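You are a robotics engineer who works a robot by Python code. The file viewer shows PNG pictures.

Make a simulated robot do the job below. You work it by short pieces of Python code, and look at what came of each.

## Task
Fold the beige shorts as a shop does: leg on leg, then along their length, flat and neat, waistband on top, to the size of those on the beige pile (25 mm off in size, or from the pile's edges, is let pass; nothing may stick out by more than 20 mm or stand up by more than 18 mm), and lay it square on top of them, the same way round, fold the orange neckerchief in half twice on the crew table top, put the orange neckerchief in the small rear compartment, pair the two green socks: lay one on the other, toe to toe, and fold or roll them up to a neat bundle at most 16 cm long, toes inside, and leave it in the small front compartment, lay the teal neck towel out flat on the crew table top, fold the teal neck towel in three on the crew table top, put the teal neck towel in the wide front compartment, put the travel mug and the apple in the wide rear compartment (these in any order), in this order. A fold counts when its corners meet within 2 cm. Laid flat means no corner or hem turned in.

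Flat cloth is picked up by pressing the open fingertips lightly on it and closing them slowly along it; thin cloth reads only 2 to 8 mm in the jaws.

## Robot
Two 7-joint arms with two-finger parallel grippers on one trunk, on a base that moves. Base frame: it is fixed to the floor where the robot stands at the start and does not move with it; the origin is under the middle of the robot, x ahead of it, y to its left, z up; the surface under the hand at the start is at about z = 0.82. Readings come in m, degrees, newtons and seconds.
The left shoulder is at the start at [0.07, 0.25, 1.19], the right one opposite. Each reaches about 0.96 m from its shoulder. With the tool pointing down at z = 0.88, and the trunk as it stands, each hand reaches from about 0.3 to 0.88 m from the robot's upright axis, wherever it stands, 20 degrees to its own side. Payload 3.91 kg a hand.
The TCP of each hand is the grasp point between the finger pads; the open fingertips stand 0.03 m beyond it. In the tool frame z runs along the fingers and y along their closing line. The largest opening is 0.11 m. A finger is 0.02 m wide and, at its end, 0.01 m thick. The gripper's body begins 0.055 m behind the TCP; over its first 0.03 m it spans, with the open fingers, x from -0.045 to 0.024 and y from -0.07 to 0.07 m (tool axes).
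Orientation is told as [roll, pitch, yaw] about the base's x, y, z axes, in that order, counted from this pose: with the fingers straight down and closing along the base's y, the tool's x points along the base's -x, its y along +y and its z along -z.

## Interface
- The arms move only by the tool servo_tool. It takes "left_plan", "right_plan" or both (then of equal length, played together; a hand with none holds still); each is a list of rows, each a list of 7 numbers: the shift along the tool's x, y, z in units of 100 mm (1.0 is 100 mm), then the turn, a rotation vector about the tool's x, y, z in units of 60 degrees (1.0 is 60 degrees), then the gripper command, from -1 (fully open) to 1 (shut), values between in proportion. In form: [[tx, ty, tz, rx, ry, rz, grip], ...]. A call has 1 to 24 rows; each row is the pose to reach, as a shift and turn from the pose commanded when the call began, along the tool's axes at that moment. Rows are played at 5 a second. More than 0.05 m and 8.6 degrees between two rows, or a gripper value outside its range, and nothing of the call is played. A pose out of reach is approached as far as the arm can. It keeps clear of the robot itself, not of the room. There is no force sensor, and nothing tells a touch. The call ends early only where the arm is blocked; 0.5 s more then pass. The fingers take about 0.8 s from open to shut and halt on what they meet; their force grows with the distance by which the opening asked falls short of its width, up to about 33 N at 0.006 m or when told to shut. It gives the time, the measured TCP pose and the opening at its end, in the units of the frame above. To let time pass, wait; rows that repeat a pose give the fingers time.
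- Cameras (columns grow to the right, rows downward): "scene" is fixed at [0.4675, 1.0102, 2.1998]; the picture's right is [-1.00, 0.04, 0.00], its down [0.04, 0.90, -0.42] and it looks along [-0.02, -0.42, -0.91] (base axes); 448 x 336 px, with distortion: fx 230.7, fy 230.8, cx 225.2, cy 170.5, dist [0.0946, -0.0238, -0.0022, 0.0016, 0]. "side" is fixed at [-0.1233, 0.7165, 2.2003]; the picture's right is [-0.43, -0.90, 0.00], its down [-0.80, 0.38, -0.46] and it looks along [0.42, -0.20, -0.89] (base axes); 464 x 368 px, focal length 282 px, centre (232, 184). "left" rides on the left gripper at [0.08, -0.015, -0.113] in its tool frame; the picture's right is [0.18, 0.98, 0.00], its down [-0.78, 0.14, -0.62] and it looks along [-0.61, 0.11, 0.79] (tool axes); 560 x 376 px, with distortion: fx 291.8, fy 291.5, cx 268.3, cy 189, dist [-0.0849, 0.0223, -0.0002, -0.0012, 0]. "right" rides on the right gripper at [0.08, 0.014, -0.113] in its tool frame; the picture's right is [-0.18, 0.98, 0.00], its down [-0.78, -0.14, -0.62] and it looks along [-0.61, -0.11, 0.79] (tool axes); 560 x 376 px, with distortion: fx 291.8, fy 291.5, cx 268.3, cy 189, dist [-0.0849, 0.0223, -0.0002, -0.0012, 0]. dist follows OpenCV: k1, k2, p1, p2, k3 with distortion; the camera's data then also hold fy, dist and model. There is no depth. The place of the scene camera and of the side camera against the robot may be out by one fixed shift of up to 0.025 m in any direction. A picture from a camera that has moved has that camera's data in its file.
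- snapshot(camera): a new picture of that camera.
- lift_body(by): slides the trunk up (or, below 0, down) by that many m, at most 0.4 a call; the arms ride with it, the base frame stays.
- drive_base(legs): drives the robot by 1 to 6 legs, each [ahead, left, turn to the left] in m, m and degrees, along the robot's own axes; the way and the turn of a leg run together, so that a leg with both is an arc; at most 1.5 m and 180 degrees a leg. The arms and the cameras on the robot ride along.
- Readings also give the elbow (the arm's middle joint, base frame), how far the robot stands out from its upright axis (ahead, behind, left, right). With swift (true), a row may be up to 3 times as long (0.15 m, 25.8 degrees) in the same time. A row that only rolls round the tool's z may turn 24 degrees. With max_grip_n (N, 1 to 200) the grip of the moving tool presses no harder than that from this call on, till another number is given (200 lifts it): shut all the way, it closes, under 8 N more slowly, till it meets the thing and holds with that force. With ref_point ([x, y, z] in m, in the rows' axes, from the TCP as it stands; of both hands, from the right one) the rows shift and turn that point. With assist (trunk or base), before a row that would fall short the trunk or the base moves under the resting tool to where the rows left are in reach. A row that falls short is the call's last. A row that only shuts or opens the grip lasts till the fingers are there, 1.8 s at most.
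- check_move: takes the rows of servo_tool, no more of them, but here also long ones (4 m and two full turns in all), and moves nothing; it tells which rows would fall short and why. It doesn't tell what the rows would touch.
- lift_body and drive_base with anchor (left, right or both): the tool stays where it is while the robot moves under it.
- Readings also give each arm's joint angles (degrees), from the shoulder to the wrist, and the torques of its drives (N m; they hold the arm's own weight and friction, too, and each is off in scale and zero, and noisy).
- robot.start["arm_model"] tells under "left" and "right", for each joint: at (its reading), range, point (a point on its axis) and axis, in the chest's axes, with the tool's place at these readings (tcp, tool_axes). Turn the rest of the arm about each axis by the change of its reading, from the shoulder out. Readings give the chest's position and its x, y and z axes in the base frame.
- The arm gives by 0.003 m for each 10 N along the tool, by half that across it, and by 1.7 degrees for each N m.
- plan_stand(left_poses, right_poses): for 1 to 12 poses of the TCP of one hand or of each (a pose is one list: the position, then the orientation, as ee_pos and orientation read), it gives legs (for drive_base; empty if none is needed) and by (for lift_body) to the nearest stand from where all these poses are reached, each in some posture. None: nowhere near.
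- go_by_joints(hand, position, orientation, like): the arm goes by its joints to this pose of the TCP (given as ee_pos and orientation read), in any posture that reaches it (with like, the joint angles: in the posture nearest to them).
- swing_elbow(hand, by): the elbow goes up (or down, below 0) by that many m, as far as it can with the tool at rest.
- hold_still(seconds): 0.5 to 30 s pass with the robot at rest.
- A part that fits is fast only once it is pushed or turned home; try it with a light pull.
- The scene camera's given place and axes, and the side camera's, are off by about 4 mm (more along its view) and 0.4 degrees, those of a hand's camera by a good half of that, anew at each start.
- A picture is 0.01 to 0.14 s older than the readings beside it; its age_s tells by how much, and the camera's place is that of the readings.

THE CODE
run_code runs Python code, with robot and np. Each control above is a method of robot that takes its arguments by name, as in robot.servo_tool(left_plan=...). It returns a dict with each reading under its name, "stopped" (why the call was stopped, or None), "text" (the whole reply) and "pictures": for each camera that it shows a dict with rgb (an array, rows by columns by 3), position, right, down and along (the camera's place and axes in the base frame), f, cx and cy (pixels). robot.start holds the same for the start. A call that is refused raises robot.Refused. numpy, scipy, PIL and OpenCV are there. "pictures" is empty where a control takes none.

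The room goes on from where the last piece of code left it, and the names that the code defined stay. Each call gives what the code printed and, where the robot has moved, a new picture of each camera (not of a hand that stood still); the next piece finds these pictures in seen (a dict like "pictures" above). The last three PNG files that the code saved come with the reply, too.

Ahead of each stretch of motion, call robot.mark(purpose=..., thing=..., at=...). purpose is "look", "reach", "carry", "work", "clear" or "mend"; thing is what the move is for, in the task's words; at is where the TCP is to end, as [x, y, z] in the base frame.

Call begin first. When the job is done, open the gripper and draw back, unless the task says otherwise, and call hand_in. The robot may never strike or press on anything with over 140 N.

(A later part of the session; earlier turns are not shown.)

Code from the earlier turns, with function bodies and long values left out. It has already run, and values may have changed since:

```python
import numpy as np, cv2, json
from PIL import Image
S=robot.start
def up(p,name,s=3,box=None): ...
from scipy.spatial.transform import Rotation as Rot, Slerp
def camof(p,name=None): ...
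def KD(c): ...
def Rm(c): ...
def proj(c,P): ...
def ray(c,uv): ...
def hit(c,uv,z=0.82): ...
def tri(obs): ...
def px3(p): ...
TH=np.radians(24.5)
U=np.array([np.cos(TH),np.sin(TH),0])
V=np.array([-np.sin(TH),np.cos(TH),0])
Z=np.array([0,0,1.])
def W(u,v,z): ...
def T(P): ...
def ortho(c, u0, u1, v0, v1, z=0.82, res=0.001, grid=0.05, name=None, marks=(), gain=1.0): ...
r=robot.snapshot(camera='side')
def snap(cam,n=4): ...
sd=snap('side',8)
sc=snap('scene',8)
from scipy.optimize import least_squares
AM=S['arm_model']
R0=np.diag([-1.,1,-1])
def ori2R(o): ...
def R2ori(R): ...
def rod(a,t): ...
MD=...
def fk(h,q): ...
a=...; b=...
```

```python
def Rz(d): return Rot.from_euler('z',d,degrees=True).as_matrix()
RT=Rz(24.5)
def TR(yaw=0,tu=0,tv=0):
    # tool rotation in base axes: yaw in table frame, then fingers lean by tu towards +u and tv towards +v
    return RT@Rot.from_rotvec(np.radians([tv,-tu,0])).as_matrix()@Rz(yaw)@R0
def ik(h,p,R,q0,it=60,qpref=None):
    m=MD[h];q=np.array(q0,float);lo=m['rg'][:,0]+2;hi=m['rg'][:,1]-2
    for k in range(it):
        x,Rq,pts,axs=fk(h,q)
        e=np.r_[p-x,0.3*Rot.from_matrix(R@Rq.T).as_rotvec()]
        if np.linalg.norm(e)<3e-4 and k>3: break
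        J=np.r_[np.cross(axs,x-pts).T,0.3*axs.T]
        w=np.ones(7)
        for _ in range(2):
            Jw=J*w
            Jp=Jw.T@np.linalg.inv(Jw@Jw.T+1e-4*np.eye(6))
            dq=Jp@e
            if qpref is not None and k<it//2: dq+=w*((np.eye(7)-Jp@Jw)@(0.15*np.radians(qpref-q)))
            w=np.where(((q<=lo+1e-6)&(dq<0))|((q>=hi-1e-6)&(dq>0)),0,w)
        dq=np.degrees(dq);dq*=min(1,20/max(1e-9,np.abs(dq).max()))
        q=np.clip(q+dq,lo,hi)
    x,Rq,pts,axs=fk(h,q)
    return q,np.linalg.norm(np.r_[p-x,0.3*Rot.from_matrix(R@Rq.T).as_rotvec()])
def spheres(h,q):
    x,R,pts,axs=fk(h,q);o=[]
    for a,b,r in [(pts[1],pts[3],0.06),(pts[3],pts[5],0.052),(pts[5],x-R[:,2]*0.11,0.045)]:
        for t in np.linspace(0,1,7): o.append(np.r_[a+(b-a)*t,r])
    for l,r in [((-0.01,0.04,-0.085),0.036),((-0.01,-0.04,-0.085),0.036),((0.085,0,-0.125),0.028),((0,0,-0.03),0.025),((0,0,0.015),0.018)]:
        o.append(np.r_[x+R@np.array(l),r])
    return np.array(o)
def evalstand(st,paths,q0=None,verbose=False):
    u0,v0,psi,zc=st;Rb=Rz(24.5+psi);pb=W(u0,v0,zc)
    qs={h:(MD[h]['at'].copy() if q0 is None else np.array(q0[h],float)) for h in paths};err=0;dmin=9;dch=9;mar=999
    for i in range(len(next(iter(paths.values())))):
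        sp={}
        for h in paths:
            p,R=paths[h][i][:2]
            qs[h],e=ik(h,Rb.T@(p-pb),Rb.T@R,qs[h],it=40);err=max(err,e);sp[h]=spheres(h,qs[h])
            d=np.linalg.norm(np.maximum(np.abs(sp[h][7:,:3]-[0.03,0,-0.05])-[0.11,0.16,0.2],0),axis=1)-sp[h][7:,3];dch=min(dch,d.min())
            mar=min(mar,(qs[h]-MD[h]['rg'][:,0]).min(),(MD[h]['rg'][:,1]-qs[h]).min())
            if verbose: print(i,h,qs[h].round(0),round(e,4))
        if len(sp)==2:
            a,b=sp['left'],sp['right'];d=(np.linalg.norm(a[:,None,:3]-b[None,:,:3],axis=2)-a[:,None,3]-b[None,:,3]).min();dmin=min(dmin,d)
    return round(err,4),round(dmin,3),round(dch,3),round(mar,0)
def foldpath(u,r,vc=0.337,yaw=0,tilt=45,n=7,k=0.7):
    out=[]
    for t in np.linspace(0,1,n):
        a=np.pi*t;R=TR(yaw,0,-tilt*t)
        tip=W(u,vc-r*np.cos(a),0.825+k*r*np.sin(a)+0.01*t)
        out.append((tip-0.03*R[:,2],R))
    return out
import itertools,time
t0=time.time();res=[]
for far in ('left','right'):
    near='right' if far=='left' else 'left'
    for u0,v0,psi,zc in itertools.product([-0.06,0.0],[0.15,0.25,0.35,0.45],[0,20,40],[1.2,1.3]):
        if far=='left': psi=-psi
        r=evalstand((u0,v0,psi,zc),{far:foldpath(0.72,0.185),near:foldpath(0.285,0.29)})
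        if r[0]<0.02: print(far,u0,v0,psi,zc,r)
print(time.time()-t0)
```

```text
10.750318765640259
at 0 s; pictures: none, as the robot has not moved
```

```python
print(evalstand((0,0.35,-20,1.2),{'left':foldpath(0.72,0.185),'right':foldpath(0.285,0.29)},verbose=True))
print(evalstand((0,0.25,20,1.2),{'right':foldpath(0.72,0.185),'left':foldpath(0.285,0.29)},verbose=True))
def pose6(p,R): return [float(x) for x in np.r_[p,R2ori(R)]]
L=[pose6(*a) for a in foldpath(0.72,0.185)];Rr=[pose6(*a) for a in foldpath(0.285,0.29)]
print(robot.plan_stand(left_poses=L,right_poses=Rr)['text'])
print(robot.plan_stand(left_poses=Rr,right_poses=L)['text'])
```

```text
0 left [ 66.   5. -62.  48.  55. -91.  56.] 0.0002
0 right [  52.   51.  -78.  132. -119.   92. -121.] 0.0
1 left [ 66.  13. -56.  62.  60. -95.  59.] 0.0
1 right [  63.   38.  -74.  138. -107.  112. -106.] 0.0
2 left [ 63.  25. -50.  76.  66. -96.  59.] 0.0
2 right [ 85.  14. -83. 133. -87. 112. -81.] 0.0
3 left [ 57.  37. -42.  86.  74. -94.  55.] 0.0
3 right [ 93. -13. -86. 114. -79. 113. -71.] 0.0
4 left [ 47.  48. -33.  89.  83. -88.  45.] 0.0
4 right [ 88. -21. -88. 103. -83. 113. -74.] 0.0968
5 left [ 35.  55. -27.  86.  92. -80.  32.] 0.0
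5 right [  70.  -21.  -93.   99. -101.  113.  -78.] 0.2035
6 left [ 27.  53. -23.  79.  99. -74.  19.] 0.0
6 right [  46.  -21.  -97.   86. -127.  113.  -92.] 0.2439
(np.float64(0.2439), np.float64(0.046), np.float64(0.004), np.float64(2.0))
0 right [  61.   46.  -69.   83. -109.   87. -126.] 0.0
0 left [  32.  -21.  -85.   97.   34. -113.   81.] 0.0357
1 right [  69.   42.  -71.   83. -110.   99. -122.] 0.0
1 left [  48.  -21.  -81.  107.   54. -113.   94.] 0.0117
2 right [  76.   30.  -73.   76. -111.  109. -118.] 0.0
2 left [  59.   -9.  -70.  123.   71. -111.   99.] 0.0
3 right [  82.   14.  -80.   59. -112.  113. -118.] 0.0
3 left [  55.   14.  -52.  137.   84. -110.   89.] 0.0
4 right [  84.  -11.  -87.   22. -115.  110. -130.] 0.0
4 left [  40.   40.  -32.  137.   94. -103.   61.] 0.0
5 right [  82.  -12.  -92.   24. -115.  112. -125.] 0.0767
5 left [ 19.  55. -20. 126.  98. -94.  31.] 0.0
6 right [  79.  -12.  -98.   24. -115.  113. -122.] 0.1326
6 left [  8.  54. -19. 112.  98. -88.  11.] 0.0
(np.float64(0.1326), np.float64(0.027), np.float64(0.004), np.float64(2.0))
legs: None
by: None
legs: None
by: None
at 0 s; pictures: scene, side
```

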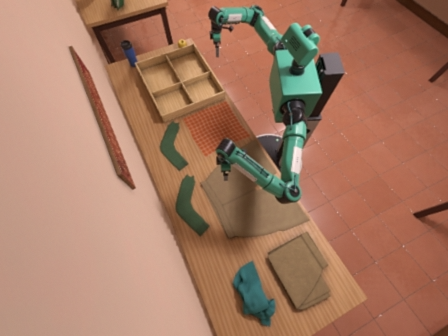

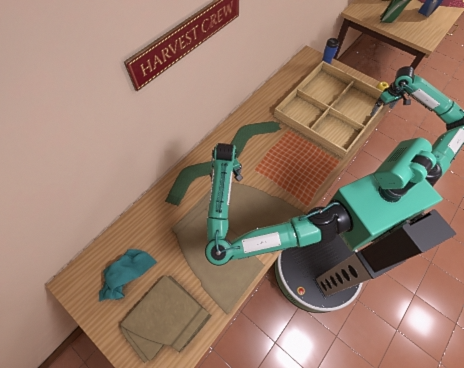

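```python
def foldpath(u,r,vc=0.337,yaw=0,tilt=45,n=5,k=0.7,tu=0):
    out=[]
    for t in np.linspace(0,1,n):
        a=np.pi*t;R=TR(yaw,tu*min(1,2*t),-tilt*t)
        tip=W(u,vc-r*np.cos(a),0.825+k*r*np.sin(a)+0.01*t)
        out.append((tip-0.03*R[:,2],R))
    return out
t0=time.time();res=[]
for far in ('left','right'):
    near='right' if far=='left' else 'left'
    for tilt in (0,40):
      for u0,v0,psi,zc in itertools.product([-0.08,0.0],[0.3,0.4,0.5],[-15,0,15,30],[1.2]):
        if far=='left': psi=-psi
        r=evalstand((u0,v0,psi,zc),{far:foldpath(0.72,0.185,tilt=tilt,tu=15),near:foldpath(0.29,0.29,tilt=tilt)})
        if r[0]<0.03: print(far,tilt,u0,v0,psi,zc,[float(x) for x in r])
print(time.time()-t0)
```

```text
left 0 0.0 0.5 -30 1.2 [0.0135, 0.051, -0.011, 2.0]
7.603984594345093
at 0 s; pictures: none, as the robot has not moved
```

```python
def foldpath(u,r,ts,vc=0.337,yaw=0,tilt=40,k=0.7,tu=0,tu0=0):
    out=[]
    for t in ts:
        a=np.pi*t;R=TR(yaw,tu0+(tu-tu0)*min(1,2*t),-tilt*t)
        tip=W(u,vc-r*np.cos(a),0.825+k*r*np.sin(a)+0.01*t)
        out.append((tip-0.03*R[:,2],R))
    return out
t0=time.time()
for u0,psi,zc in itertools.product([-0.08,-0.03],[0,10,20],[1.2,1.28]):
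    s=''
    for v0 in (0.05,0.12,0.2):
        r=evalstand((u0,v0,psi,zc),{'right':foldpath(0.72,0.185,[0,0.15,0.3],tu=20),'left':foldpath(0.29,0.29,[0,0.15,0.3])})
        s+=' A%.2f %s'%(v0,[float(x) for x in r])
    print(u0,psi,zc,s);s=''
    for v0 in (0.3,0.38,0.46):
        r=evalstand((u0,v0,psi,zc),{'right':foldpath(0.72,0.185,[0.7,0.85,1],tu=20),'left':foldpath(0.29,0.29,[0.6,0.8,1])})
        s+=' B%.2f %s'%(v0,[float(x) for x in r])
    print('      ',s)
print(time.time()-t0)
```

```text
-0.08 0 1.2  A0.05 [0.1534, 0.057, 0.117, 3.0] A0.12 [0.06, 0.017, 0.117, 3.0] A0.20 [0.005, -0.024, 0.117, 3.0]
        B0.30 [0.1971, 0.109, 0.12, 2.0] B0.38 [0.1248, 0.055, 0.117, 2.0] B0.46 [0.0604, 0.057, 0.117, 2.0]
-0.08 0 1.28  A0.05 [0.1648, 0.071, 0.117, 8.0] A0.12 [0.0817, 0.038, 0.117, 8.0] A0.20 [0.0332, -0.031, 0.117, 2.0]
        B0.30 [0.2043, 0.106, 0.12, 2.0] B0.38 [0.1348, 0.054, 0.117, 2.0] B0.46 [0.0774, 0.035, 0.117, 2.0]
-0.08 10 1.2  A0.05 [0.034, 0.02, 0.112, 3.0] A0.12 [0.0, 0.022, 0.1, 4.0] A0.20 [0.0001, 0.007, 0.093, 5.0]
        B0.30 [0.1887, 0.093, 0.146, 7.0] B0.38 [0.114, 0.099, 0.132, 2.0] B0.46 [0.0251, 0.098, 0.118, 2.0]
-0.08 10 1.28  A0.05 [0.0449, 0.07, 0.12, 9.0] A0.12 [0.0057, 0.035, 0.108, 7.0] A0.20 [0.0, 0.026, 0.094, 9.0]
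        B0.30 [0.2003, 0.109, 0.146, 9.0] B0.38 [0.1203, 0.082, 0.132, 2.0] B0.46 [0.0469, 0.093, 0.118, 9.0]
-0.08 20 1.2  A0.05 [0.0, 0.071, 0.099, 4.0] A0.12 [0.0001, 0.051, 0.075, 5.0] A0.20 [0.0, 0.021, 0.071, 2.0]
        B0.30 [0.07, 0.13, 0.165, 2.0] B0.38 [0.0191, 0.134, 0.137, 2.0] B0.46 [0.0, 0.107, 0.11, 10.0]
-0.08 20 1.28  A0.05 [0.0001, 0.072, 0.108, 8.0] A0.12 [0.0001, 0.071, 0.086, 8.0] A0.20 [0.0001, 0.05, 0.071, 3.0]
        B0.30 [0.0885, 0.109, 0.165, 2.0] B0.38 [0.0498, 0.132, 0.137, 12.0] B0.46 [0.0002, 0.11, 0.11, 10.0]
-0.03 0 1.2  A0.05 [0.0489, 0.052, 0.067, 2.0] A0.12 [0.0002, 0.032, 0.067, 2.0] A0.20 [0.0001, 0.016, 0.067, 2.0]
        B0.30 [0.142, 0.108, 0.1, 2.0] B0.38 [0.103, 0.099, 0.076, 2.0] B0.46 [0.0354, 0.106, 0.067, 2.0]
-0.03 0 1.28  A0.05 [0.0573, 0.079, 0.067, 2.0] A0.12 [0.1021, 0.013, 0.067, 2.0] A0.20 [0.0, 0.033, 0.067, 5.0]
        B0.30 [0.1701, 0.114, 0.096, 2.0] B0.38 [0.1181, 0.081, 0.073, 2.0] B0.46 [0.0528, 0.102, 0.067, 2.0]
-0.03 10 1.2  A0.05 [0.0, 0.085, 0.063, 3.0] A0.12 [0.0003, 0.065, 0.051, 3.0] A0.20 [0.0, 0.035, 0.044, 3.0]
        B0.30 [0.0887, 0.131, 0.096, 2.0] B0.38 [0.0273, 0.146, 0.082, 2.0] B0.46 [0.0001, 0.12, 0.069, 5.0]
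-0.03 10 1.28  A0.05 [0.0002, 0.082, 0.071, 6.0] A0.12 [0.0001, 0.082, 0.059, 6.0] A0.20 [0.0002, 0.059, 0.045, 6.0]
        B0.30 [0.1919, 0.106, 0.096, 5.0] B0.38 [0.0476, 0.143, 0.082, 2.0] B0.46 [0.0031, 0.123, 0.069, 2.0]
-0.03 20 1.2  A0.05 [0.0001, 0.107, 0.052, 3.0] A0.12 [0.0002, 0.073, 0.028, 3.0] A0.20 [0.0, 0.034, 0.021, 3.0]
        B0.30 [0.0568, 0.175, 0.118, 7.0] B0.38 [0.0, 0.156, 0.09, 6.0] B0.46 [0.0, 0.116, 0.063, 5.0]
-0.03 20 1.28  A0.05 [0.0, 0.12, 0.066, 7.0] A0.12 [0.0001, 0.101, 0.044, 6.0] A0.20 [0.0, 0.064, 0.021, 5.0]
        B0.30 [0.0759, 0.171, 0.118, 10.0] B0.38 [0.0351, 0.161, 0.09, 2.0] B0.46 [0.0, 0.124, 0.063, 11.0]
3.0629708766937256
at 0 s; pictures: none, as the robot has not moved
```

```python
t0=time.time()
ts=[0,0.15,0.3,0.5,0.7,0.85,1]
for u0,psi,zc in itertools.product([-0.12,-0.08,-0.04],[25,32,40,50],[1.2,1.26]):
    s=''
    for v0 in (0.18,0.24,0.3,0.36):
        r=evalstand((u0,v0,psi,zc),{'right':foldpath(0.715,0.18,ts,tu=25,tilt=30),'left':foldpath(0.295,0.285,ts)})
        s+=' %.2f %s'%(v0,[float(x) for x in r[:3]])
    print(u0,psi,zc,s)
print(time.time()-t0)
```

```text
-0.12 25 1.2  0.18 [0.1153, 0.034, 0.108] 0.24 [0.0956, 0.055, 0.109] 0.30 [0.1907, 0.041, 0.108] 0.36 [0.2841, 0.064, 0.106]
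-0.12 25 1.26  0.18 [0.1295, 0.049, 0.108] 0.24 [0.1139, 0.056, 0.094] 0.30 [0.2311, 0.058, 0.09] 0.36 [0.3228, 0.089, 0.084]
-0.12 32 1.2  0.18 [0.0965, 0.064, 0.094] 0.24 [0.1965, 0.062, 0.097] 0.30 [0.2975, 0.076, 0.091] 0.36 [0.3893, 0.093, 0.085]
-0.12 32 1.26  0.18 [0.105, 0.067, 0.09] 0.24 [0.2024, 0.083, 0.079] 0.30 [0.2913, 0.095, 0.071] 0.36 [0.3719, 0.119, 0.065]
-0.12 40 1.2  0.18 [0.192, 0.08, 0.08] 0.24 [0.2865, 0.092, 0.082] 0.30 [0.377, 0.103, 0.078] 0.36 [0.4611, 0.106, 0.084]
-0.12 40 1.26  0.18 [0.1883, 0.1, 0.074] 0.24 [0.2678, 0.113, 0.065] 0.30 [0.3384, 0.13, 0.059] 0.36 [0.3724, 0.12, 0.021]
-0.12 50 1.2  0.18 [0.2823, 0.109, 0.068] 0.24 [0.3465, 0.109, 0.018] 0.30 [0.3935, 0.085, -0.026] 0.36 [0.3504, 0.086, -0.027]
-0.12 50 1.26  0.18 [0.2511, 0.13, 0.054] 0.24 [0.287, 0.129, 0.025] 0.30 [0.331, 0.105, -0.04] 0.36 [0.3458, 0.127, 0.025]
-0.08 25 1.2  0.18 [0.096, 0.04, 0.068] 0.24 [0.1179, 0.052, 0.079] 0.30 [0.2192, 0.042, 0.068] 0.36 [0.3172, 0.052, 0.088]
-0.08 25 1.26  0.18 [0.1012, 0.057, 0.068] 0.24 [0.1184, 0.054, 0.079] 0.30 [0.2149, 0.065, 0.068] 0.36 [0.3044, 0.07, 0.068]
-0.08 32 1.2  0.18 [0.0905, 0.056, 0.062] 0.24 [0.1909, 0.065, 0.062] 0.30 [0.2896, 0.058, 0.077] 0.36 [0.3859, 0.076, 0.08]
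-0.08 32 1.26  0.18 [0.0826, 0.059, 0.06] 0.24 [0.1789, 0.085, 0.062] 0.30 [0.2651, 0.082, 0.063] 0.36 [0.3422, 0.107, 0.051]
-0.08 40 1.2  0.18 [0.1649, 0.081, 0.056] 0.24 [0.2597, 0.063, 0.049] 0.30 [0.3151, 0.073, 0.047] 0.36 [0.3814, 0.066, -0.014]
-0.08 40 1.26  0.18 [0.1471, 0.097, 0.048] 0.24 [0.2218, 0.085, 0.044] 0.30 [0.2824, 0.105, 0.045] 0.36 [0.3419, 0.111, 0.006]
-0.08 50 1.2  0.18 [0.2314, 0.068, -0.017] 0.24 [0.1811, 0.05, -0.026] 0.30 [0.2855, 0.06, -0.037] 0.36 [0.3179, 0.022, -0.052]
-0.08 50 1.26  0.18 [0.1869, 0.099, 0.025] 0.24 [0.2306, 0.079, -0.049] 0.30 [0.2589, 0.107, -0.036] 0.36 [0.3094, 0.074, -0.031]
-0.04 25 1.2  0.18 [0.0869, 0.045, 0.028] 0.24 [0.1037, 0.046, 0.042] 0.30 [0.2146, 0.041, 0.029] 0.36 [0.3169, 0.035, 0.064]
-0.04 25 1.26  0.18 [0.0944, 0.072, 0.028] 0.24 [0.0984, 0.052, 0.042] 0.30 [0.1936, 0.064, 0.029] 0.36 [0.2829, 0.07, 0.061]
-0.04 32 1.2  0.18 [0.0632, 0.044, 0.022] 0.24 [0.1644, 0.059, 0.024] 0.30 [0.2618, 0.044, 0.035] 0.36 [0.351, 0.041, 0.051]
-0.04 32 1.26  0.18 [0.0564, 0.06, 0.022] 0.24 [0.1411, 0.082, 0.024] 0.30 [0.2023, 0.063, 0.034] 0.36 [0.2868, 0.086, 0.039]
-0.04 40 1.2  0.18 [0.1268, 0.071, 0.02] 0.24 [0.125, 0.057, -0.021] 0.30 [0.1784, 0.046, -0.019] 0.36 [0.3382, 0.055, -0.052]
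-0.04 40 1.26  0.18 [0.0863, 0.072, 0.001] 0.24 [0.1675, 0.059, 0.012] 0.30 [0.2394, 0.085, 0.021] 0.36 [0.269, 0.102, -0.034]
-0.04 50 1.2  0.18 [0.0963, 0.05, -0.039] 0.24 [0.1521, 0.032, -0.043] 0.30 [0.1723, 0.045, -0.052] 0.36 [0.242, 0.025, -0.052]
-0.04 50 1.26  0.18 [0.1359, 0.07, -0.013] 0.24 [0.1722, 0.062, -0.052] 0.30 [0.2194, 0.044, -0.044] 0.36 [0.2898, 0.058, -0.052]
8.109467029571533
at 0 s; pictures: none, as the robot has not moved
```

```python
from scipy.interpolate import PchipInterpolator
CMD={};LAST={};HIST=[]
def g_of(w): return float(np.clip(1-2*w/0.11,-1,1))
def meas(r,h): return np.array(r[h+'_ee_pos'],float),ori2R(r[h+'_orientation'])
def sync(r,hands=('left','right')):
    for h in hands:
        p,R=meas(r,h);CMD[h]=[p,R,CMD[h][2] if h in CMD else 0.11]
def tipT(h,r=None):
    p,R=(CMD[h][:2] if r is None else meas(r,h));return T(p+0.03*R[:,2])
def report(r,full=False):
    LAST.clear();LAST.update(r)
    x,y,hd=r['robot x, y, heading'];b=T([x,y,0])
    print('t=%.1f stopped=%s stand u%.3f v%.3f psi%.1f chest z%.3f'%(r['clock'],r['stopped'],b[0],b[1],hd-24.5,r['chest position'][2]))
    for h in ('left','right'):
        p,R=meas(r,h)
        print(' ',h,'tip',tipT(h,r).round(4),'err mm',(T(p-CMD[h][0])*1000).round(1),'deg %.1f'%np.degrees(Rot.from_matrix(R@CMD[h][1].T).magnitude()),'w',r[h+'_gripper_width'],'q',np.round(r[h+'_joint angles']).astype(int).tolist(),'tq',r[h+'_joint torques'] if full else '')
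    for k,v in r.get('pictures',{}).items(): HIST.append((k,r['clock'],v))
def build(h,wps,n):
    # wps: (row, fingertip in table coords or None, R or None, width or None)
    p0,Rs,w0=CMD[h];ks=[0];P=[p0+0.03*Rs[:,2]];RV=[np.zeros(3)];Ws=[w0]
    for k,tp,R,w in wps:
        ks.append(k);P.append(P[-1] if tp is None else W(*tp));Ws.append(Ws[-1] if w is None else w)
        if R is None: RV.append(RV[-1])
        else:
            rv=Rot.from_matrix(R@Rs.T).as_rotvec();a=np.linalg.norm(rv)
            if a>1e-6:
                alt=rv*(a-2*np.pi)/a
                if np.linalg.norm(alt-RV[-1])<np.linalg.norm(rv-RV[-1]): rv=alt
            RV.append(rv)
    kk=[-1]+ks+[ks[-1]+1];ext=lambda A:np.array([A[0]]+list(A)+[A[-1]])
    t=np.minimum(np.arange(1,n+1),ks[-1])
    ease=lambda A:(0.6*PchipInterpolator(kk,ext(A))(t)+0.4*(PchipInterpolator(ks,np.array(A))(t)))
    Pi=ease(P);Ri=Rot.from_rotvec(ease(RV)).as_matrix()@Rs;Wi=np.interp(t,ks,Ws)
    return [(Pi[i]-0.03*Ri[i][:,2],Ri[i],Wi[i]) for i in range(n)]
def rows(h,seq):
    p0,Rs,_=CMD[h]
    return [[float(x) for x in np.r_[Rs.T@(p-p0)*10,np.degrees(Rot.from_matrix(Rs.T@R).as_rotvec())/60,g_of(w)]] for p,R,w in seq]
def steps(h,seq):
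    s=[CMD[h]]+seq
    return max(np.linalg.norm(a[0]-b[0]) for a,b in zip(s,s[1:])),max(np.degrees(Rot.from_matrix(a[1]@b[1].T).magnitude()) for a,b in zip(s,s[1:]))
def curstand():
    x,y,hd=LAST['robot x, y, heading'];b=T([x,y,0]);return (b[0],b[1],hd-24.5,LAST['chest position'][2])
def curq(): return {h:LAST[h+'_joint angles'] for h in ('left','right')}
def go(L=None,R=None,dry=False,check=True,full=False,**kw):
    wp={h:w for h,w in (('left',L),('right',R)) if w};n=max(w[-1][0] for w in wp.values())
    seq={h:build(h,w,n) for h,w in wp.items()}
    st={h:steps(h,s) for h,s in seq.items()}
    if dry:
        print('steps',{h:np.round(s,3).tolist() for h,s in st.items()},'n',n)
        print('model err,arm gap,chest gap,margin',[float(x) for x in evalstand(curstand(),{h:seq.get(h,[CMD[h]]*n) for h in CMD},curq())])
        idx=np.unique(np.linspace(0,n-1,min(n,24)).round().astype(int))
        print(robot.check_move(**{h+'_plan':rows(h,[s[i] for i in idx]) for h,s in seq.items()})['text']);return seq
    lim=(0.15,25.8) if kw.get('swift') else (0.05,8.6)
    for h,s in st.items(): assert s[0]<lim[0] and s[1]<lim[1],(h,s)
    for i0 in range(0,n,24):
        r=robot.servo_tool(**{h+'_plan':rows(h,s[i0:i0+24]) for h,s in seq.items()},**kw)
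        for h,s in seq.items(): CMD[h]=list(s[min(n,i0+24)-1])
        if r['stopped']:
            report(r,full);print(r['text']);sync(r,seq.keys());raise RuntimeError('stopped')
    report(r,full);return r
def leg_to(u,v,psi):
    x,y,hd=LAST['robot x, y, heading'];d=Rz(-hd)@(W(u,v,0)-[x,y,0]);th=np.radians(psi+24.5-hd)
    if abs(th)>1e-4:
        A=np.array([[np.sin(th),-(1-np.cos(th))],[1-np.cos(th),np.sin(th)]])/th;d=np.linalg.solve(A,d[:2])
    return [float(d[0]),float(d[1]),float(np.degrees(th))]
def drive(u,v,psi,**kw):
    r=robot.drive_base(legs=[leg_to(u,v,psi)],**kw);sync(r);report(r);return r
def mark(p,thing,tip): robot.mark(purpose=p,thing=thing,at=[float(x) for x in W(tip[0],tip[1],tip[2]+0.03)])
sync(S);report(S)
print(leg_to(-0.04,0.12,20))
mark('reach','beige shorts',(0.29,0.05,0.82))
r=drive(-0.04,0.12,20)
```

```text
t=0.0 stopped=None stand u0.002 v-0.002 psi-24.6 chest z1.190
  left tip [0.6102 0.244  1.091 ] err mm [0. 0. 0.] deg 0.0 w 0.1099 q [58, 78, -34, 113, 94, -115, 33] tq 
  right tip [ 0.2589 -0.5706  1.0999] err mm [0. 0. 0.] deg 0.0 w 0.1101 q [78, 72, -55, 115, -83, 113, -137] tq 
[-0.04778744938389291, 0.12331314701231659, 44.6]
t=2.3 stopped=None stand u-0.044 v0.122 psi20.5 chest z1.190
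  left tip [0.2176 0.728  1.0912] err mm [0. 0. 0.] deg 0.0 w 0.1099 q [58, 78, -34, 113, 94, -115, 33] tq 
  right tip [ 0.5435 -0.0971  1.1006] err mm [0. 0. 0.] deg 0.0 w 0.1101 q [78, 72, -55, 114, -83, 113, -137] tq
at 2 s; pictures: scene, right, left, side
```

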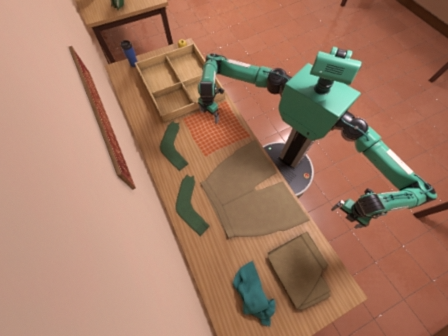

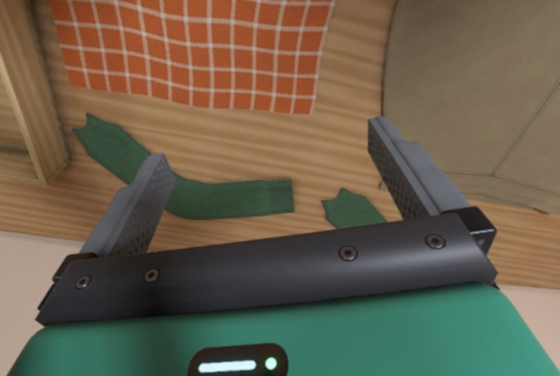

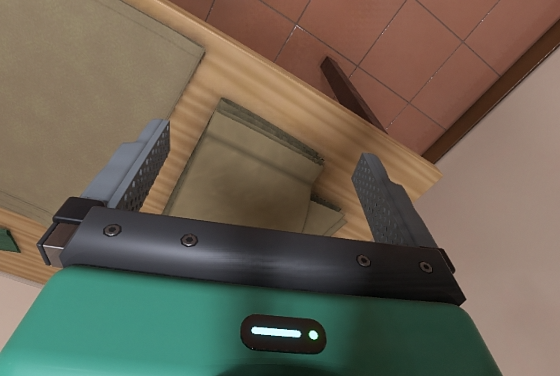

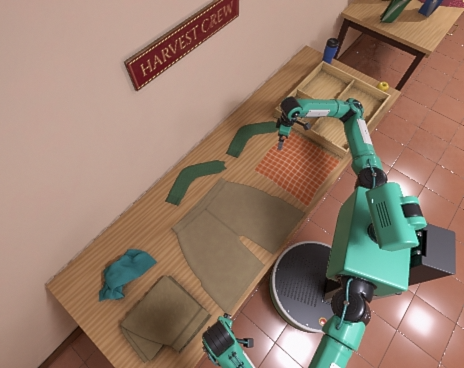

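```python
P1={k:snap(k,4) for k in ('scene','side','left','right')}
a=ortho(P1['scene'],0.2,0.8,-0.1,1.1,res=0.001);b=ortho(P1['side'],0.2,0.8,-0.1,1.1,res=0.001)
Image.fromarray(np.vstack([a,b])).save('a.png')
up(P1['left'],'b.png',5,(150,70,380,250))
a=ortho(S['pictures']['left'],0.45,1.0,-0.45,0.45,res=0.001);b=ortho(P1['right'],0.45,1.0,-0.45,0.45,res=0.001)
Image.fromarray(np.vstack([a,b])).save('c.png')
```

```text
at 2 s; pictures: a.png, b.png, c.png
```

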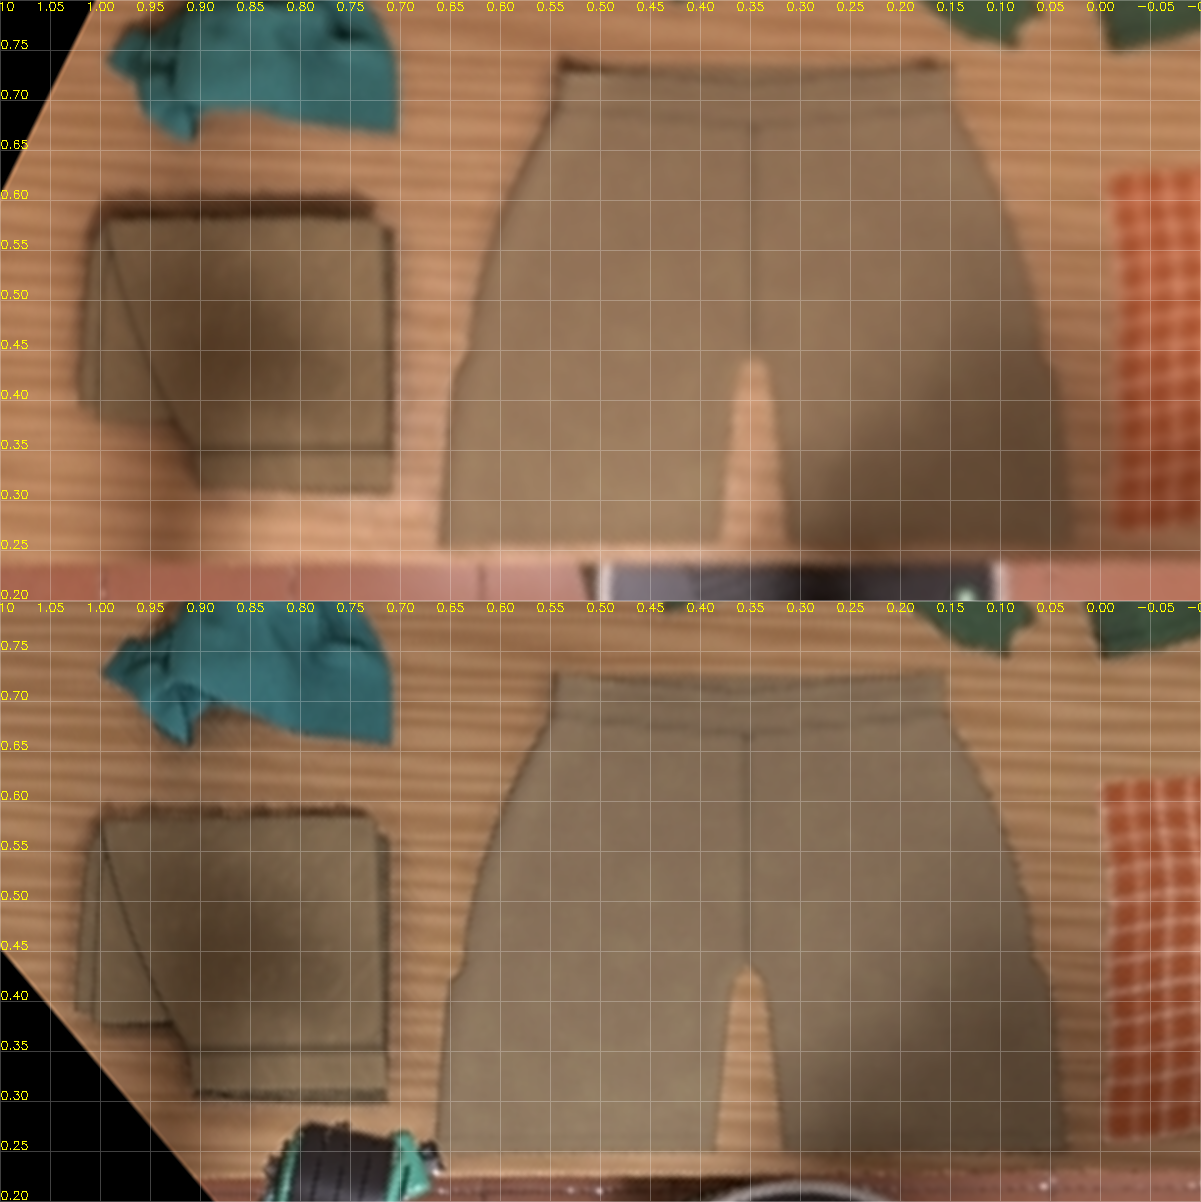

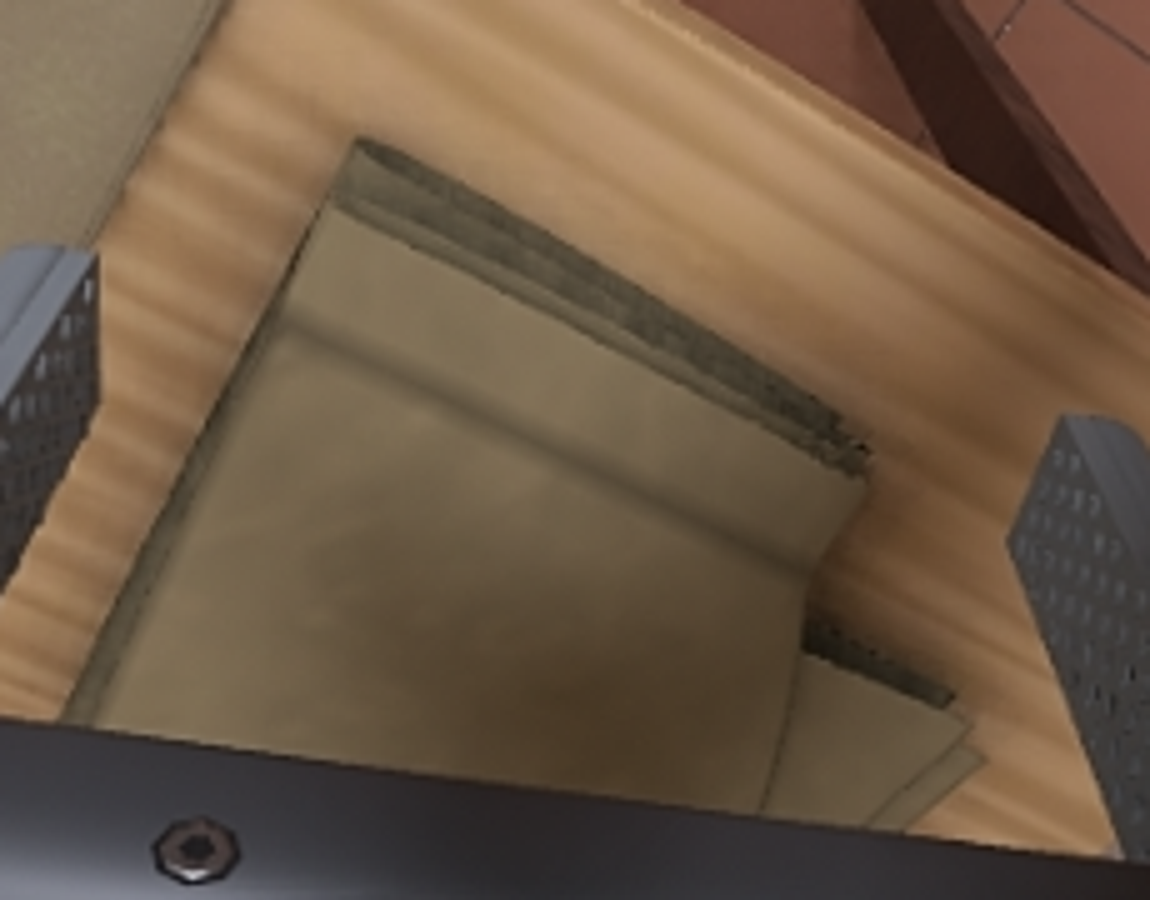

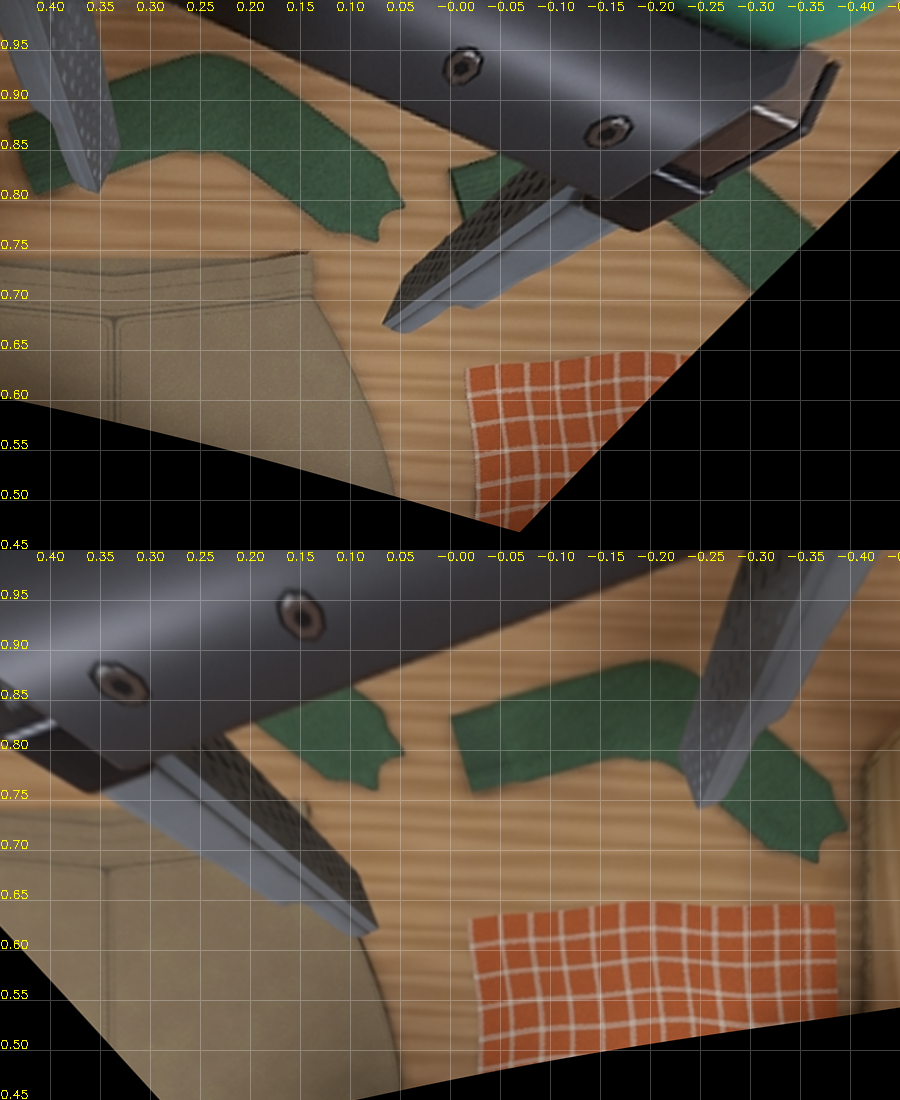

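```python
def patch(c,u,v,hw,z,blur=0):
    im=ortho(c,u-hw,u+hw-1e-6,v-hw,v+hw-1e-6,z=z,grid=0).astype(np.float32)
    if blur: im=cv2.GaussianBlur(im,(0,0),blur)
    l=np.log(im+8);return np.dstack([l[...,0]-l[...,1],l[...,1]-l[...,2],0.35*l.mean(2)]).astype(np.float32)
def match(cref,c,u,v,hw=0.03,z=0.82,blur=2,sr=0.03):
    a=patch(cref,u,v,hw,z,blur);b=patch(c,u,v,hw+sr,z)
    m=cv2.matchTemplate(b,a,cv2.TM_CCOEFF_NORMED);j,i=np.unravel_index(m.argmax(),m.shape)
    if min(i,j)<1 or i>=m.shape[1]-1 or j>=m.shape[0]-1: return None,0
    dj=0.5*(m[j-1,i]-m[j+1,i])/(m[j-1,i]-2*m[j,i]+m[j+1,i]);di=0.5*(m[j,i-1]-m[j,i+1])/(m[j,i-1]-2*m[j,i]+m[j,i+1])
    return np.array([u-((j+dj)*0.001-sr),v-((i+di)*0.001-sr)]),m.max()
views={'L0':S['pictures']['left'],'R0':S['pictures']['right'],'L1':P1['left'],'R1':P1['right'],'scene':P1['scene'],'side':P1['side']}
feats=[('L0',0.785,0.07,0.03,['R1','scene','side']),('L0',0.63,-0.02,0.03,['R1','scene','side']),('R1',0.80,-0.02,0.045,['scene','side']),('R1',0.71,-0.37,0.025,['R0','scene','side']),('R1',0.64,-0.37,0.022,['scene','side']),('L0',0.725,0.535,0.035,['scene','side']),('L0',0.725,0.15,0.035,['scene','side']),('L0',0.9,0.24,0.06,['scene','side']),('L0',0.86,0.435,0.025,['scene','side']),('L1',0.26,0.655,0.028,['scene','side']),('L1',0.26,0.38,0.03,['scene','side']),('L1',0.44,0.345,0.03,['scene','side']),('L1',0.23,1.1,0.025,['scene']),('L0',0.63,-0.15,0.03,['R1']),('R1',0.64,-0.2,0.03,['scene','side'])]
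OBS=[]
for fi,(ref,u,v,hw,oth) in enumerate(feats):
    ob=[(ref,proj(views[ref],W(u,v,0.82)))];s=''
    for o in oth:
        m,q=match(views[ref],views[o],u,v,hw,blur=2.5 if o in('scene','side') else 0.7,sr=0.025)
        if m is not None:
            s+=' %s %s q%.2f'%(o,((m-[u,v])*1000).round(1),q)
            if q>0.8: ob.append((o,proj(views[o],W(m[0],m[1],0.82))))
    print(ref,u,v,s)
    if len(ob)>1: OBS.append((np.array([u,v]),ob))
ortho(P1['left'],0.15,0.8,0.2,1.2,res=0.001,name='a.png');
```

```text
L0 0.785 0.07  R1 [2.1 1. ] q1.00 scene [-4.2 15.4] q0.94 side [-12.5  21.3] q0.96
L0 0.63 -0.02  R1 [-0.9 -2.9] q0.99 scene [-8.4  9.5] q0.88 side [-15.3  16.7] q0.94
R1 0.8 -0.02  scene [-10.1   5.8] q0.95 side [-17.3  14.8] q0.96
R1 0.71 -0.37  R0 [-1.5 11.3] q0.90 scene [-6.4 18.8] q0.90
R1 0.64 -0.37  scene [-10.4  15.7] q0.86 side [-24.4 -10.1] q0.56
L0 0.725 0.535  scene [-15.6   8.1] q0.68 side [-18.2  11.4] q0.91
L0 0.725 0.15  scene [-11.4  11.9] q0.86 side [-17.6  19.6] q0.92
L0 0.9 0.24  scene [-6.7 12.1] q0.94 side [-15.3  19.2] q0.94
L0 0.86 0.435  scene [-9.6  6.6] q0.96 side [-18.2  14. ] q0.96
L1 0.26 0.655  scene [-2.1  0. ] q0.40
L1 0.26 0.38  scene [24. 14.] q1.00 side [22.  7.] q1.00
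L1 0.44 0.345  scene [23.  5.] q1.00 side [12.  6.] q1.00
L1 0.23 1.1  scene [-10.4  12.7] q0.28
L0 0.63 -0.15  R1 [-0.2 -5.2] q0.98
R1 0.64 -0.2  scene [-9.5 13.5] q0.86 side [-14.6  22. ] q0.91
at 2 s; pictures: a.png
```

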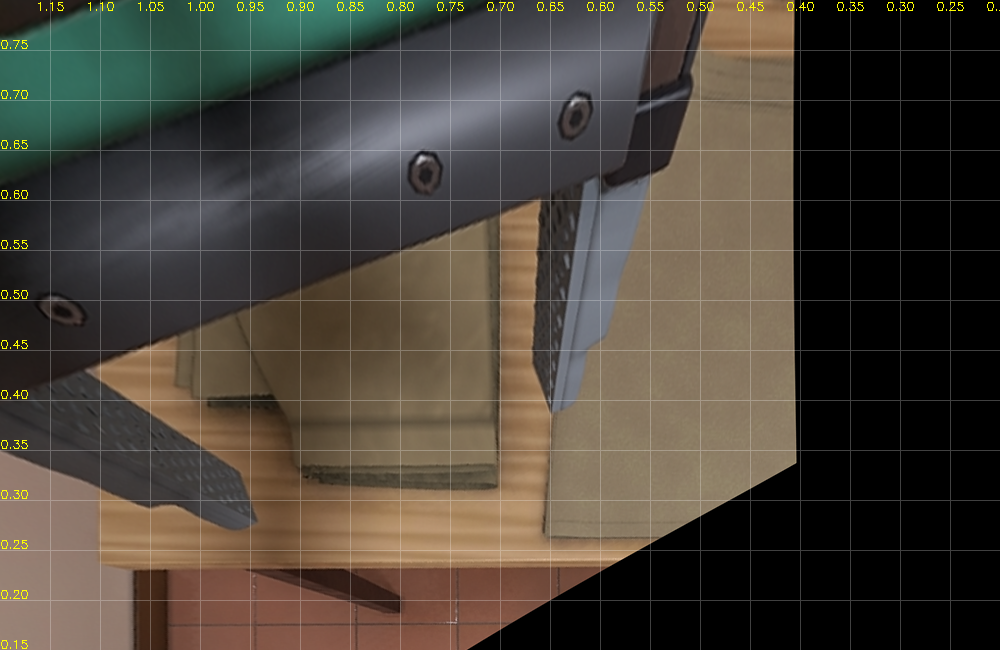

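```python
OB=[o for o in OBS if not (abs(o[0][1]-0.38)<1e-6 or abs(o[0][1]-0.345)<1e-6)]
OB=[(p,[x for x in ob if x[0]!='R0']) for p,ob in OB]
def man(d): return (np.array(list(d.values())[0]),[(k,proj(views[k],W(p[0],p[1],0.82))) for k,p in d.items()])
OB.append(man({'L1':(0.2635,0.657),'scene':(0.2535,0.662),'side':(0.248,0.668)}))
OB.append(man({'L1':(0.235,1.101),'scene':(0.235,1.108)}))
camkey={'L0':'left','L1':'left','R0':'right','R1':'right','scene':'scene','side':'side'}
CAL={k:np.zeros(6) for k in ('left','right','scene','side')}
def fixc(c,k,x=None):
    x=CAL[k] if x is None else x
    M=Rm(c);o=dict(c)
    if k in('left','right'): o['position']=np.array(c['position'])+x[:3]@M
    else: o['position']=np.array(c['position'])+x[:3]
    M2=Rot.from_rotvec(x[3:]).as_matrix()@M
    o['right'],o['down'],o['along']=M2;return o
def resid(x):
    cal=dict(zip(('left','right','scene','side'),x[:24].reshape(4,6)));sh=x[24:27];z=x[27];pts=x[28:].reshape(-1,2);r=[]
    for k in cal:
        r+=list(cal[k][:3]/(0.004 if k in('scene','side') else 0.002))+list(cal[k][3:]/np.radians(0.4 if k in('scene','side') else 0.22))
    r+=list(sh/0.015)+[(z-0.82)/0.01]
    cs={n:fixc(views[n],camkey[n],cal[camkey[n]]+(np.r_[sh,0,0,0] if n in('scene','side') else 0)) for n in views}
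    for p,(p0,ob) in zip(pts,OB):
        for n,uv in ob: r+=list((proj(cs[n],W(p[0],p[1],z+0.002))-uv)/(0.35 if n in('scene','side') else 0.6))
    return np.array(r)
x0=np.r_[np.zeros(27),0.82,np.concatenate([o[0] for o in OB])]
sol=least_squares(resid,x0,loss='soft_l1',x_scale=0.001);x=sol.x
cov=np.linalg.inv(sol.jac.T@sol.jac)
print(x[:24].reshape(4,6),x[24:28],'sd z',np.sqrt(cov[27,27]),'rms',np.sqrt(np.mean(sol.fun[28:]**2)))
for i,k in enumerate(('left','right','scene','side')): CAL[k]=x[6*i:6*i+6]+(np.r_[x[24:27],0,0,0] if i>1 else 0)
print(x[28:].reshape(-1,2))
def snap(cam,n=2):
    ps=[robot.snapshot(camera=cam)['pictures'][cam] for i in range(n)]
    c=fixc(ps[-1],cam); c['rgb']=np.mean([p['rgb'] for p in ps],0).round().astype(np.uint8); c['raw']=ps[-1];return c
C1={k:fixc(P1[k],k) for k in P1}
a=ortho(C1['scene'],0.2,0.8,-0.1,1.1,res=0.001,z=x[27]+0.003);b=ortho(C1['side'],0.2,0.8,-0.1,1.1,res=0.001,z=x[27]+0.003)
Image.fromarray(np.vstack([a,b])).save('a.png')
```

```text
[[ 0.0005 -0.     -0.0015  0.0011  0.0045  0.0016]
 [ 0.0003 -0.0002  0.0014 -0.0005  0.0006 -0.0016]
 [-0.0003 -0.0006  0.0001 -0.0006 -0.      0.002 ]
 [ 0.001   0.0003  0.0003 -0.0043 -0.0015 -0.0045]] [ 0.0116 -0.0041  0.0063  0.8192] sd z 0.0029346565112553223 rms 0.764871741598071
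[[ 0.7857  0.0697]
 [ 0.6289 -0.0227]
 [ 0.7983 -0.0223]
 [ 0.7088 -0.3681]
 [ 0.6388 -0.368 ]
 [ 0.7238  0.5322]
 [ 0.7237  0.149 ]
 [ 0.9003  0.2392]
 [ 0.8586  0.4325]
 [ 0.6292 -0.1542]
 [ 0.6391 -0.1991]
 [ 0.2633  0.6552]
 [ 0.2363  1.0989]]
at 2 s; pictures: a.png
```

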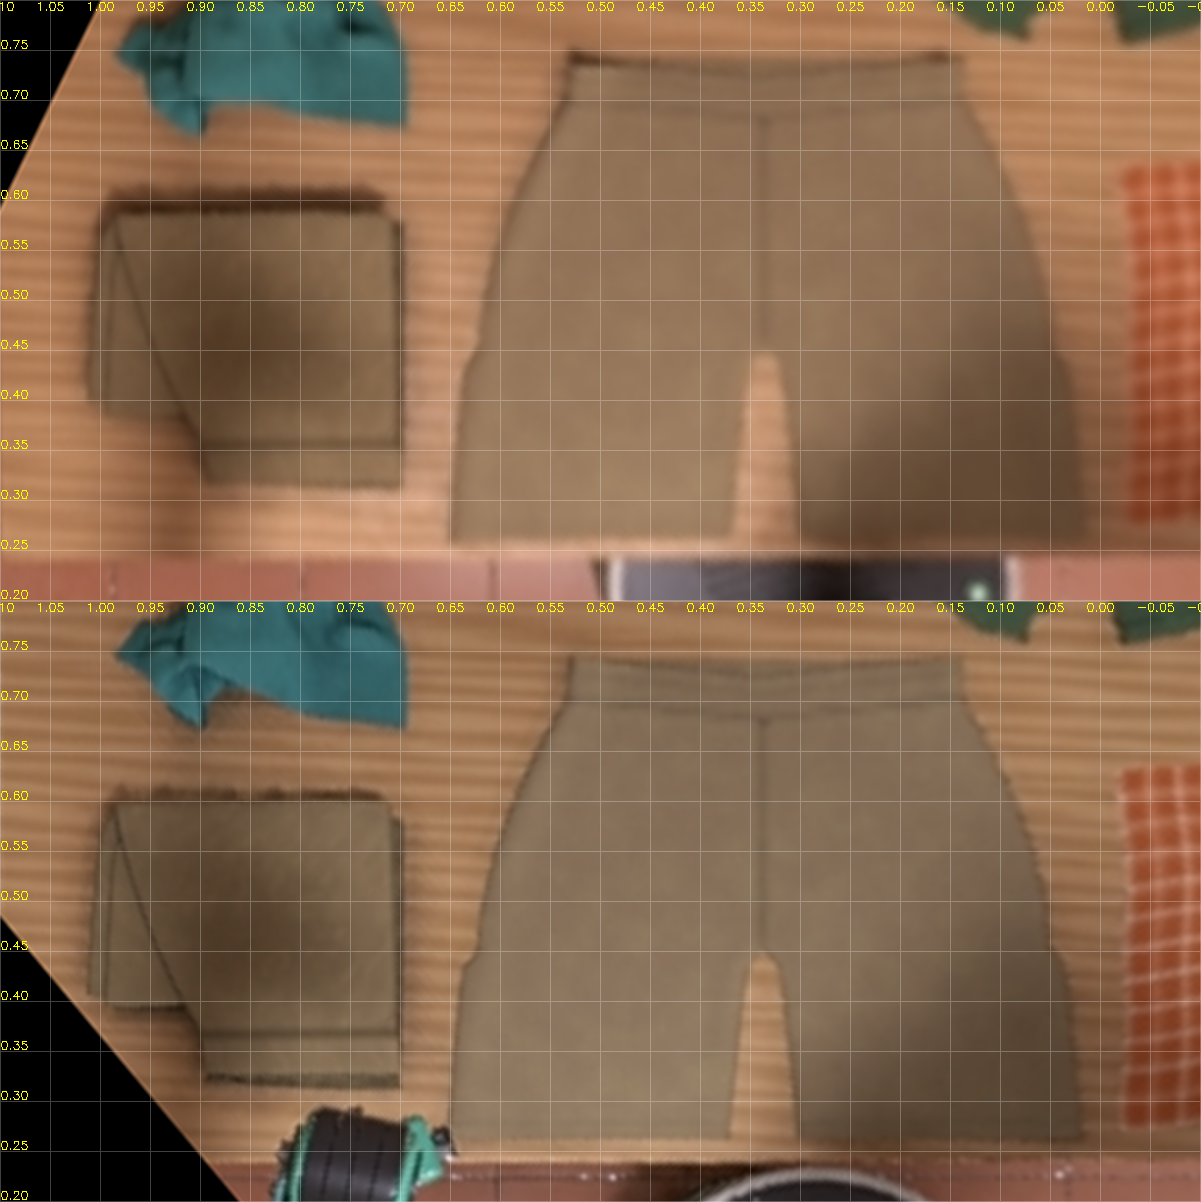

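```python
ZT=0.82
def back(c,u,v,z): return (c,proj(c,W(u,v,z)))
L1=C1['left']
def pxs(p,s,box): return (np.array(p,float)+0.5)/s-0.5+box[:2]
bl=np.array([150,70]);bs=np.array([90,235]);bc=np.array([220,220])
for n,l,s_,c_ in [('wb line right',(280,318),(896,580),(654,122)),('wb line left',(808,582),(654,887),(824,388)),('wb left corner',(868,480),(712,930),(862,360)),('wb right corner',(333,207),(950,632),(700,100)),('leg corner top',(973,725),(482,1003),(878,574)),('leg corner low',(986,760),(440,1020),(880,606))]:
    P,e=tri([(L1,pxs(l,5,bl)),(C1['side'],pxs(s_,8,bs)),(C1['scene'],pxs(c_,8,bc))]);print(n,T(P),np.round(e,4))
ims=[ortho(C1[k],0.28,0.65,0.66,1.05,z=0.842,res=0.0008) for k in('scene','side','left')]
Image.fromarray(np.hstack(ims)).save('a.png')
```

```text
wb line right [0.3629 0.7032 0.8527] [0.0013 0.0015 0.001 ]
wb line left [0.3621 0.892  0.8517] [0.0013 0.0009 0.0018]
wb left corner [0.3252 0.8895 0.8408] [0.0021 0.0013 0.001 ]
wb right corner [0.3238 0.7035 0.8505] [0.0004 0.0004 0.0006]
leg corner top [0.3941 0.9917 0.8367] [0.0025 0.0034 0.0018]
leg corner low [0.405  1.0079 0.8377] [0.0018 0.0009 0.0012]
at 2 s; pictures: a.png
```

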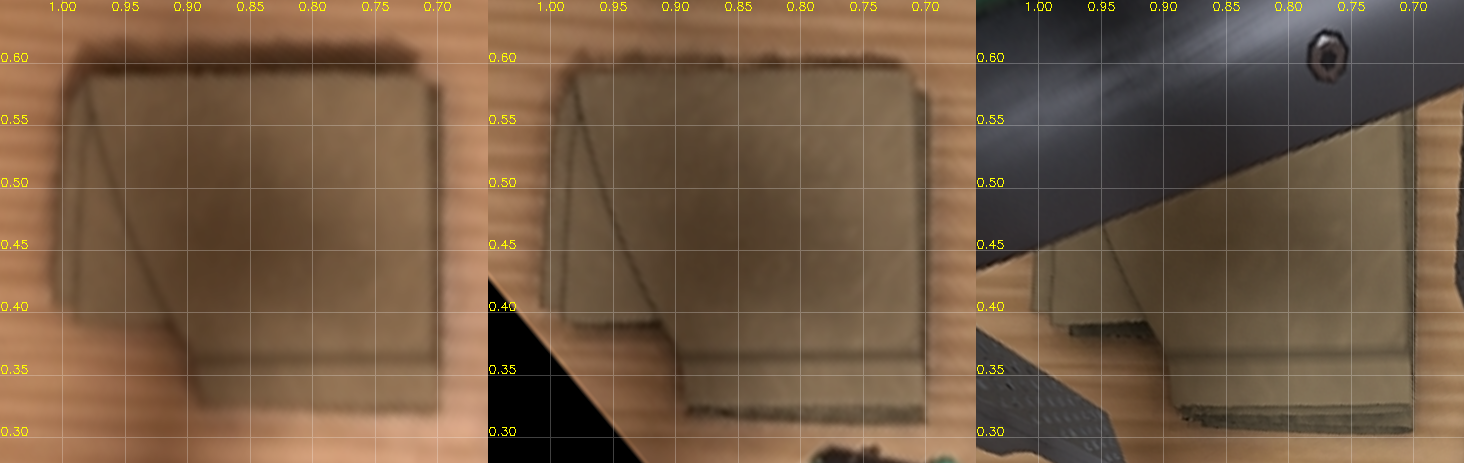

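```python
Lp=[(6,(0.32,0.50,1.06),TR(12),0.08),(13,(0.31,0.20,0.98),TR(3),0.055),(20,(0.283,0.0435,0.875),TR(0),0.045)]
Rp=[(10,(0.66,0.05,1.02),TR(8),0.07),(20,(0.72,0.1655,0.875),TR(0),0.045)]
go(Lp,Rp,dry=True);
```

```text
steps {'left': [0.05, 1.679], 'right': [0.024, 1.469]} n 20
model err,arm gap,chest gap,margin [0.0, 0.045, 0.031, 2.0]
every row is in reach
at 2 s; pictures: scene, side
```

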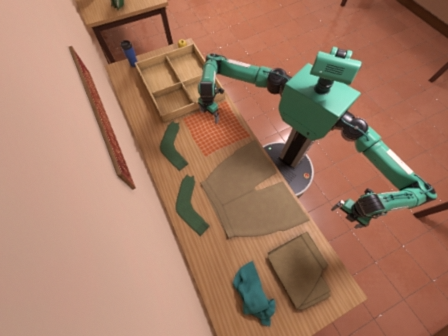

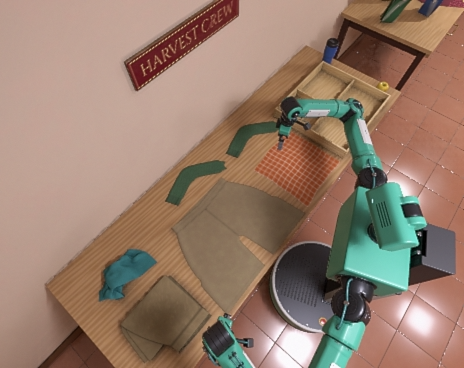

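```python
Lp=[(7,(0.32,0.50,1.06),TR(12),0.08),(14,(0.31,0.21,0.98),TR(3),0.055),(22,(0.283,0.0435,0.865),TR(0),0.045)]
Rp=[(11,(0.66,0.05,1.02),TR(8),0.07),(22,(0.72,0.1655,0.865),TR(0),0.045)]
mark('reach','beige shorts',(0.283,0.0435,0.82))
r=go(Lp,Rp,full=True)
def handview(h,z=ZT+0.003,hw=0.09,res=0.0004,ctr=None,c=None):
    c=c or snap(h);t=tipT(h,LAST) if ctr is None else ctr
    return ortho(c,t[0]-hw,t[0]+hw,t[1]-hw,t[1]+hw,z=z,res=res,grid=0.02,marks=[t[:2]])
def cat(ims,name):
    hh=max(i.shape[0] for i in ims);Image.fromarray(np.hstack([np.pad(i,((0,hh-i.shape[0]),(0,4),(0,0))) for i in ims])).save(name)
C2={h:snap(h) for h in('left','right')}
cat([handview(h,c=C2[h]) for h in('left','right')],'a.png')
```

```text
t=8.2 stopped=None stand u-0.044 v0.122 psi20.5 chest z1.188
  left tip [0.2812 0.0392 0.8663] err mm [-1.9 -4.3  1.3] deg 0.3 w 0.0449 q [77, -13, -98, 107, 76, -89, 101] tq [16.4, -2.76, 9.93, 2.24, 0.1, 0.0, -0.02]
  right tip [0.7202 0.1633 0.8679] err mm [ 0.2 -2.3  2.9] deg 0.2 w 0.045 q [75, 30, -78, 68, -104, 89, -123] tq [26.76, 1.48, 8.65, 2.24, -0.11, -0.06, 0.04]
at 8 s; pictures: scene, right, left, side, a.png
```

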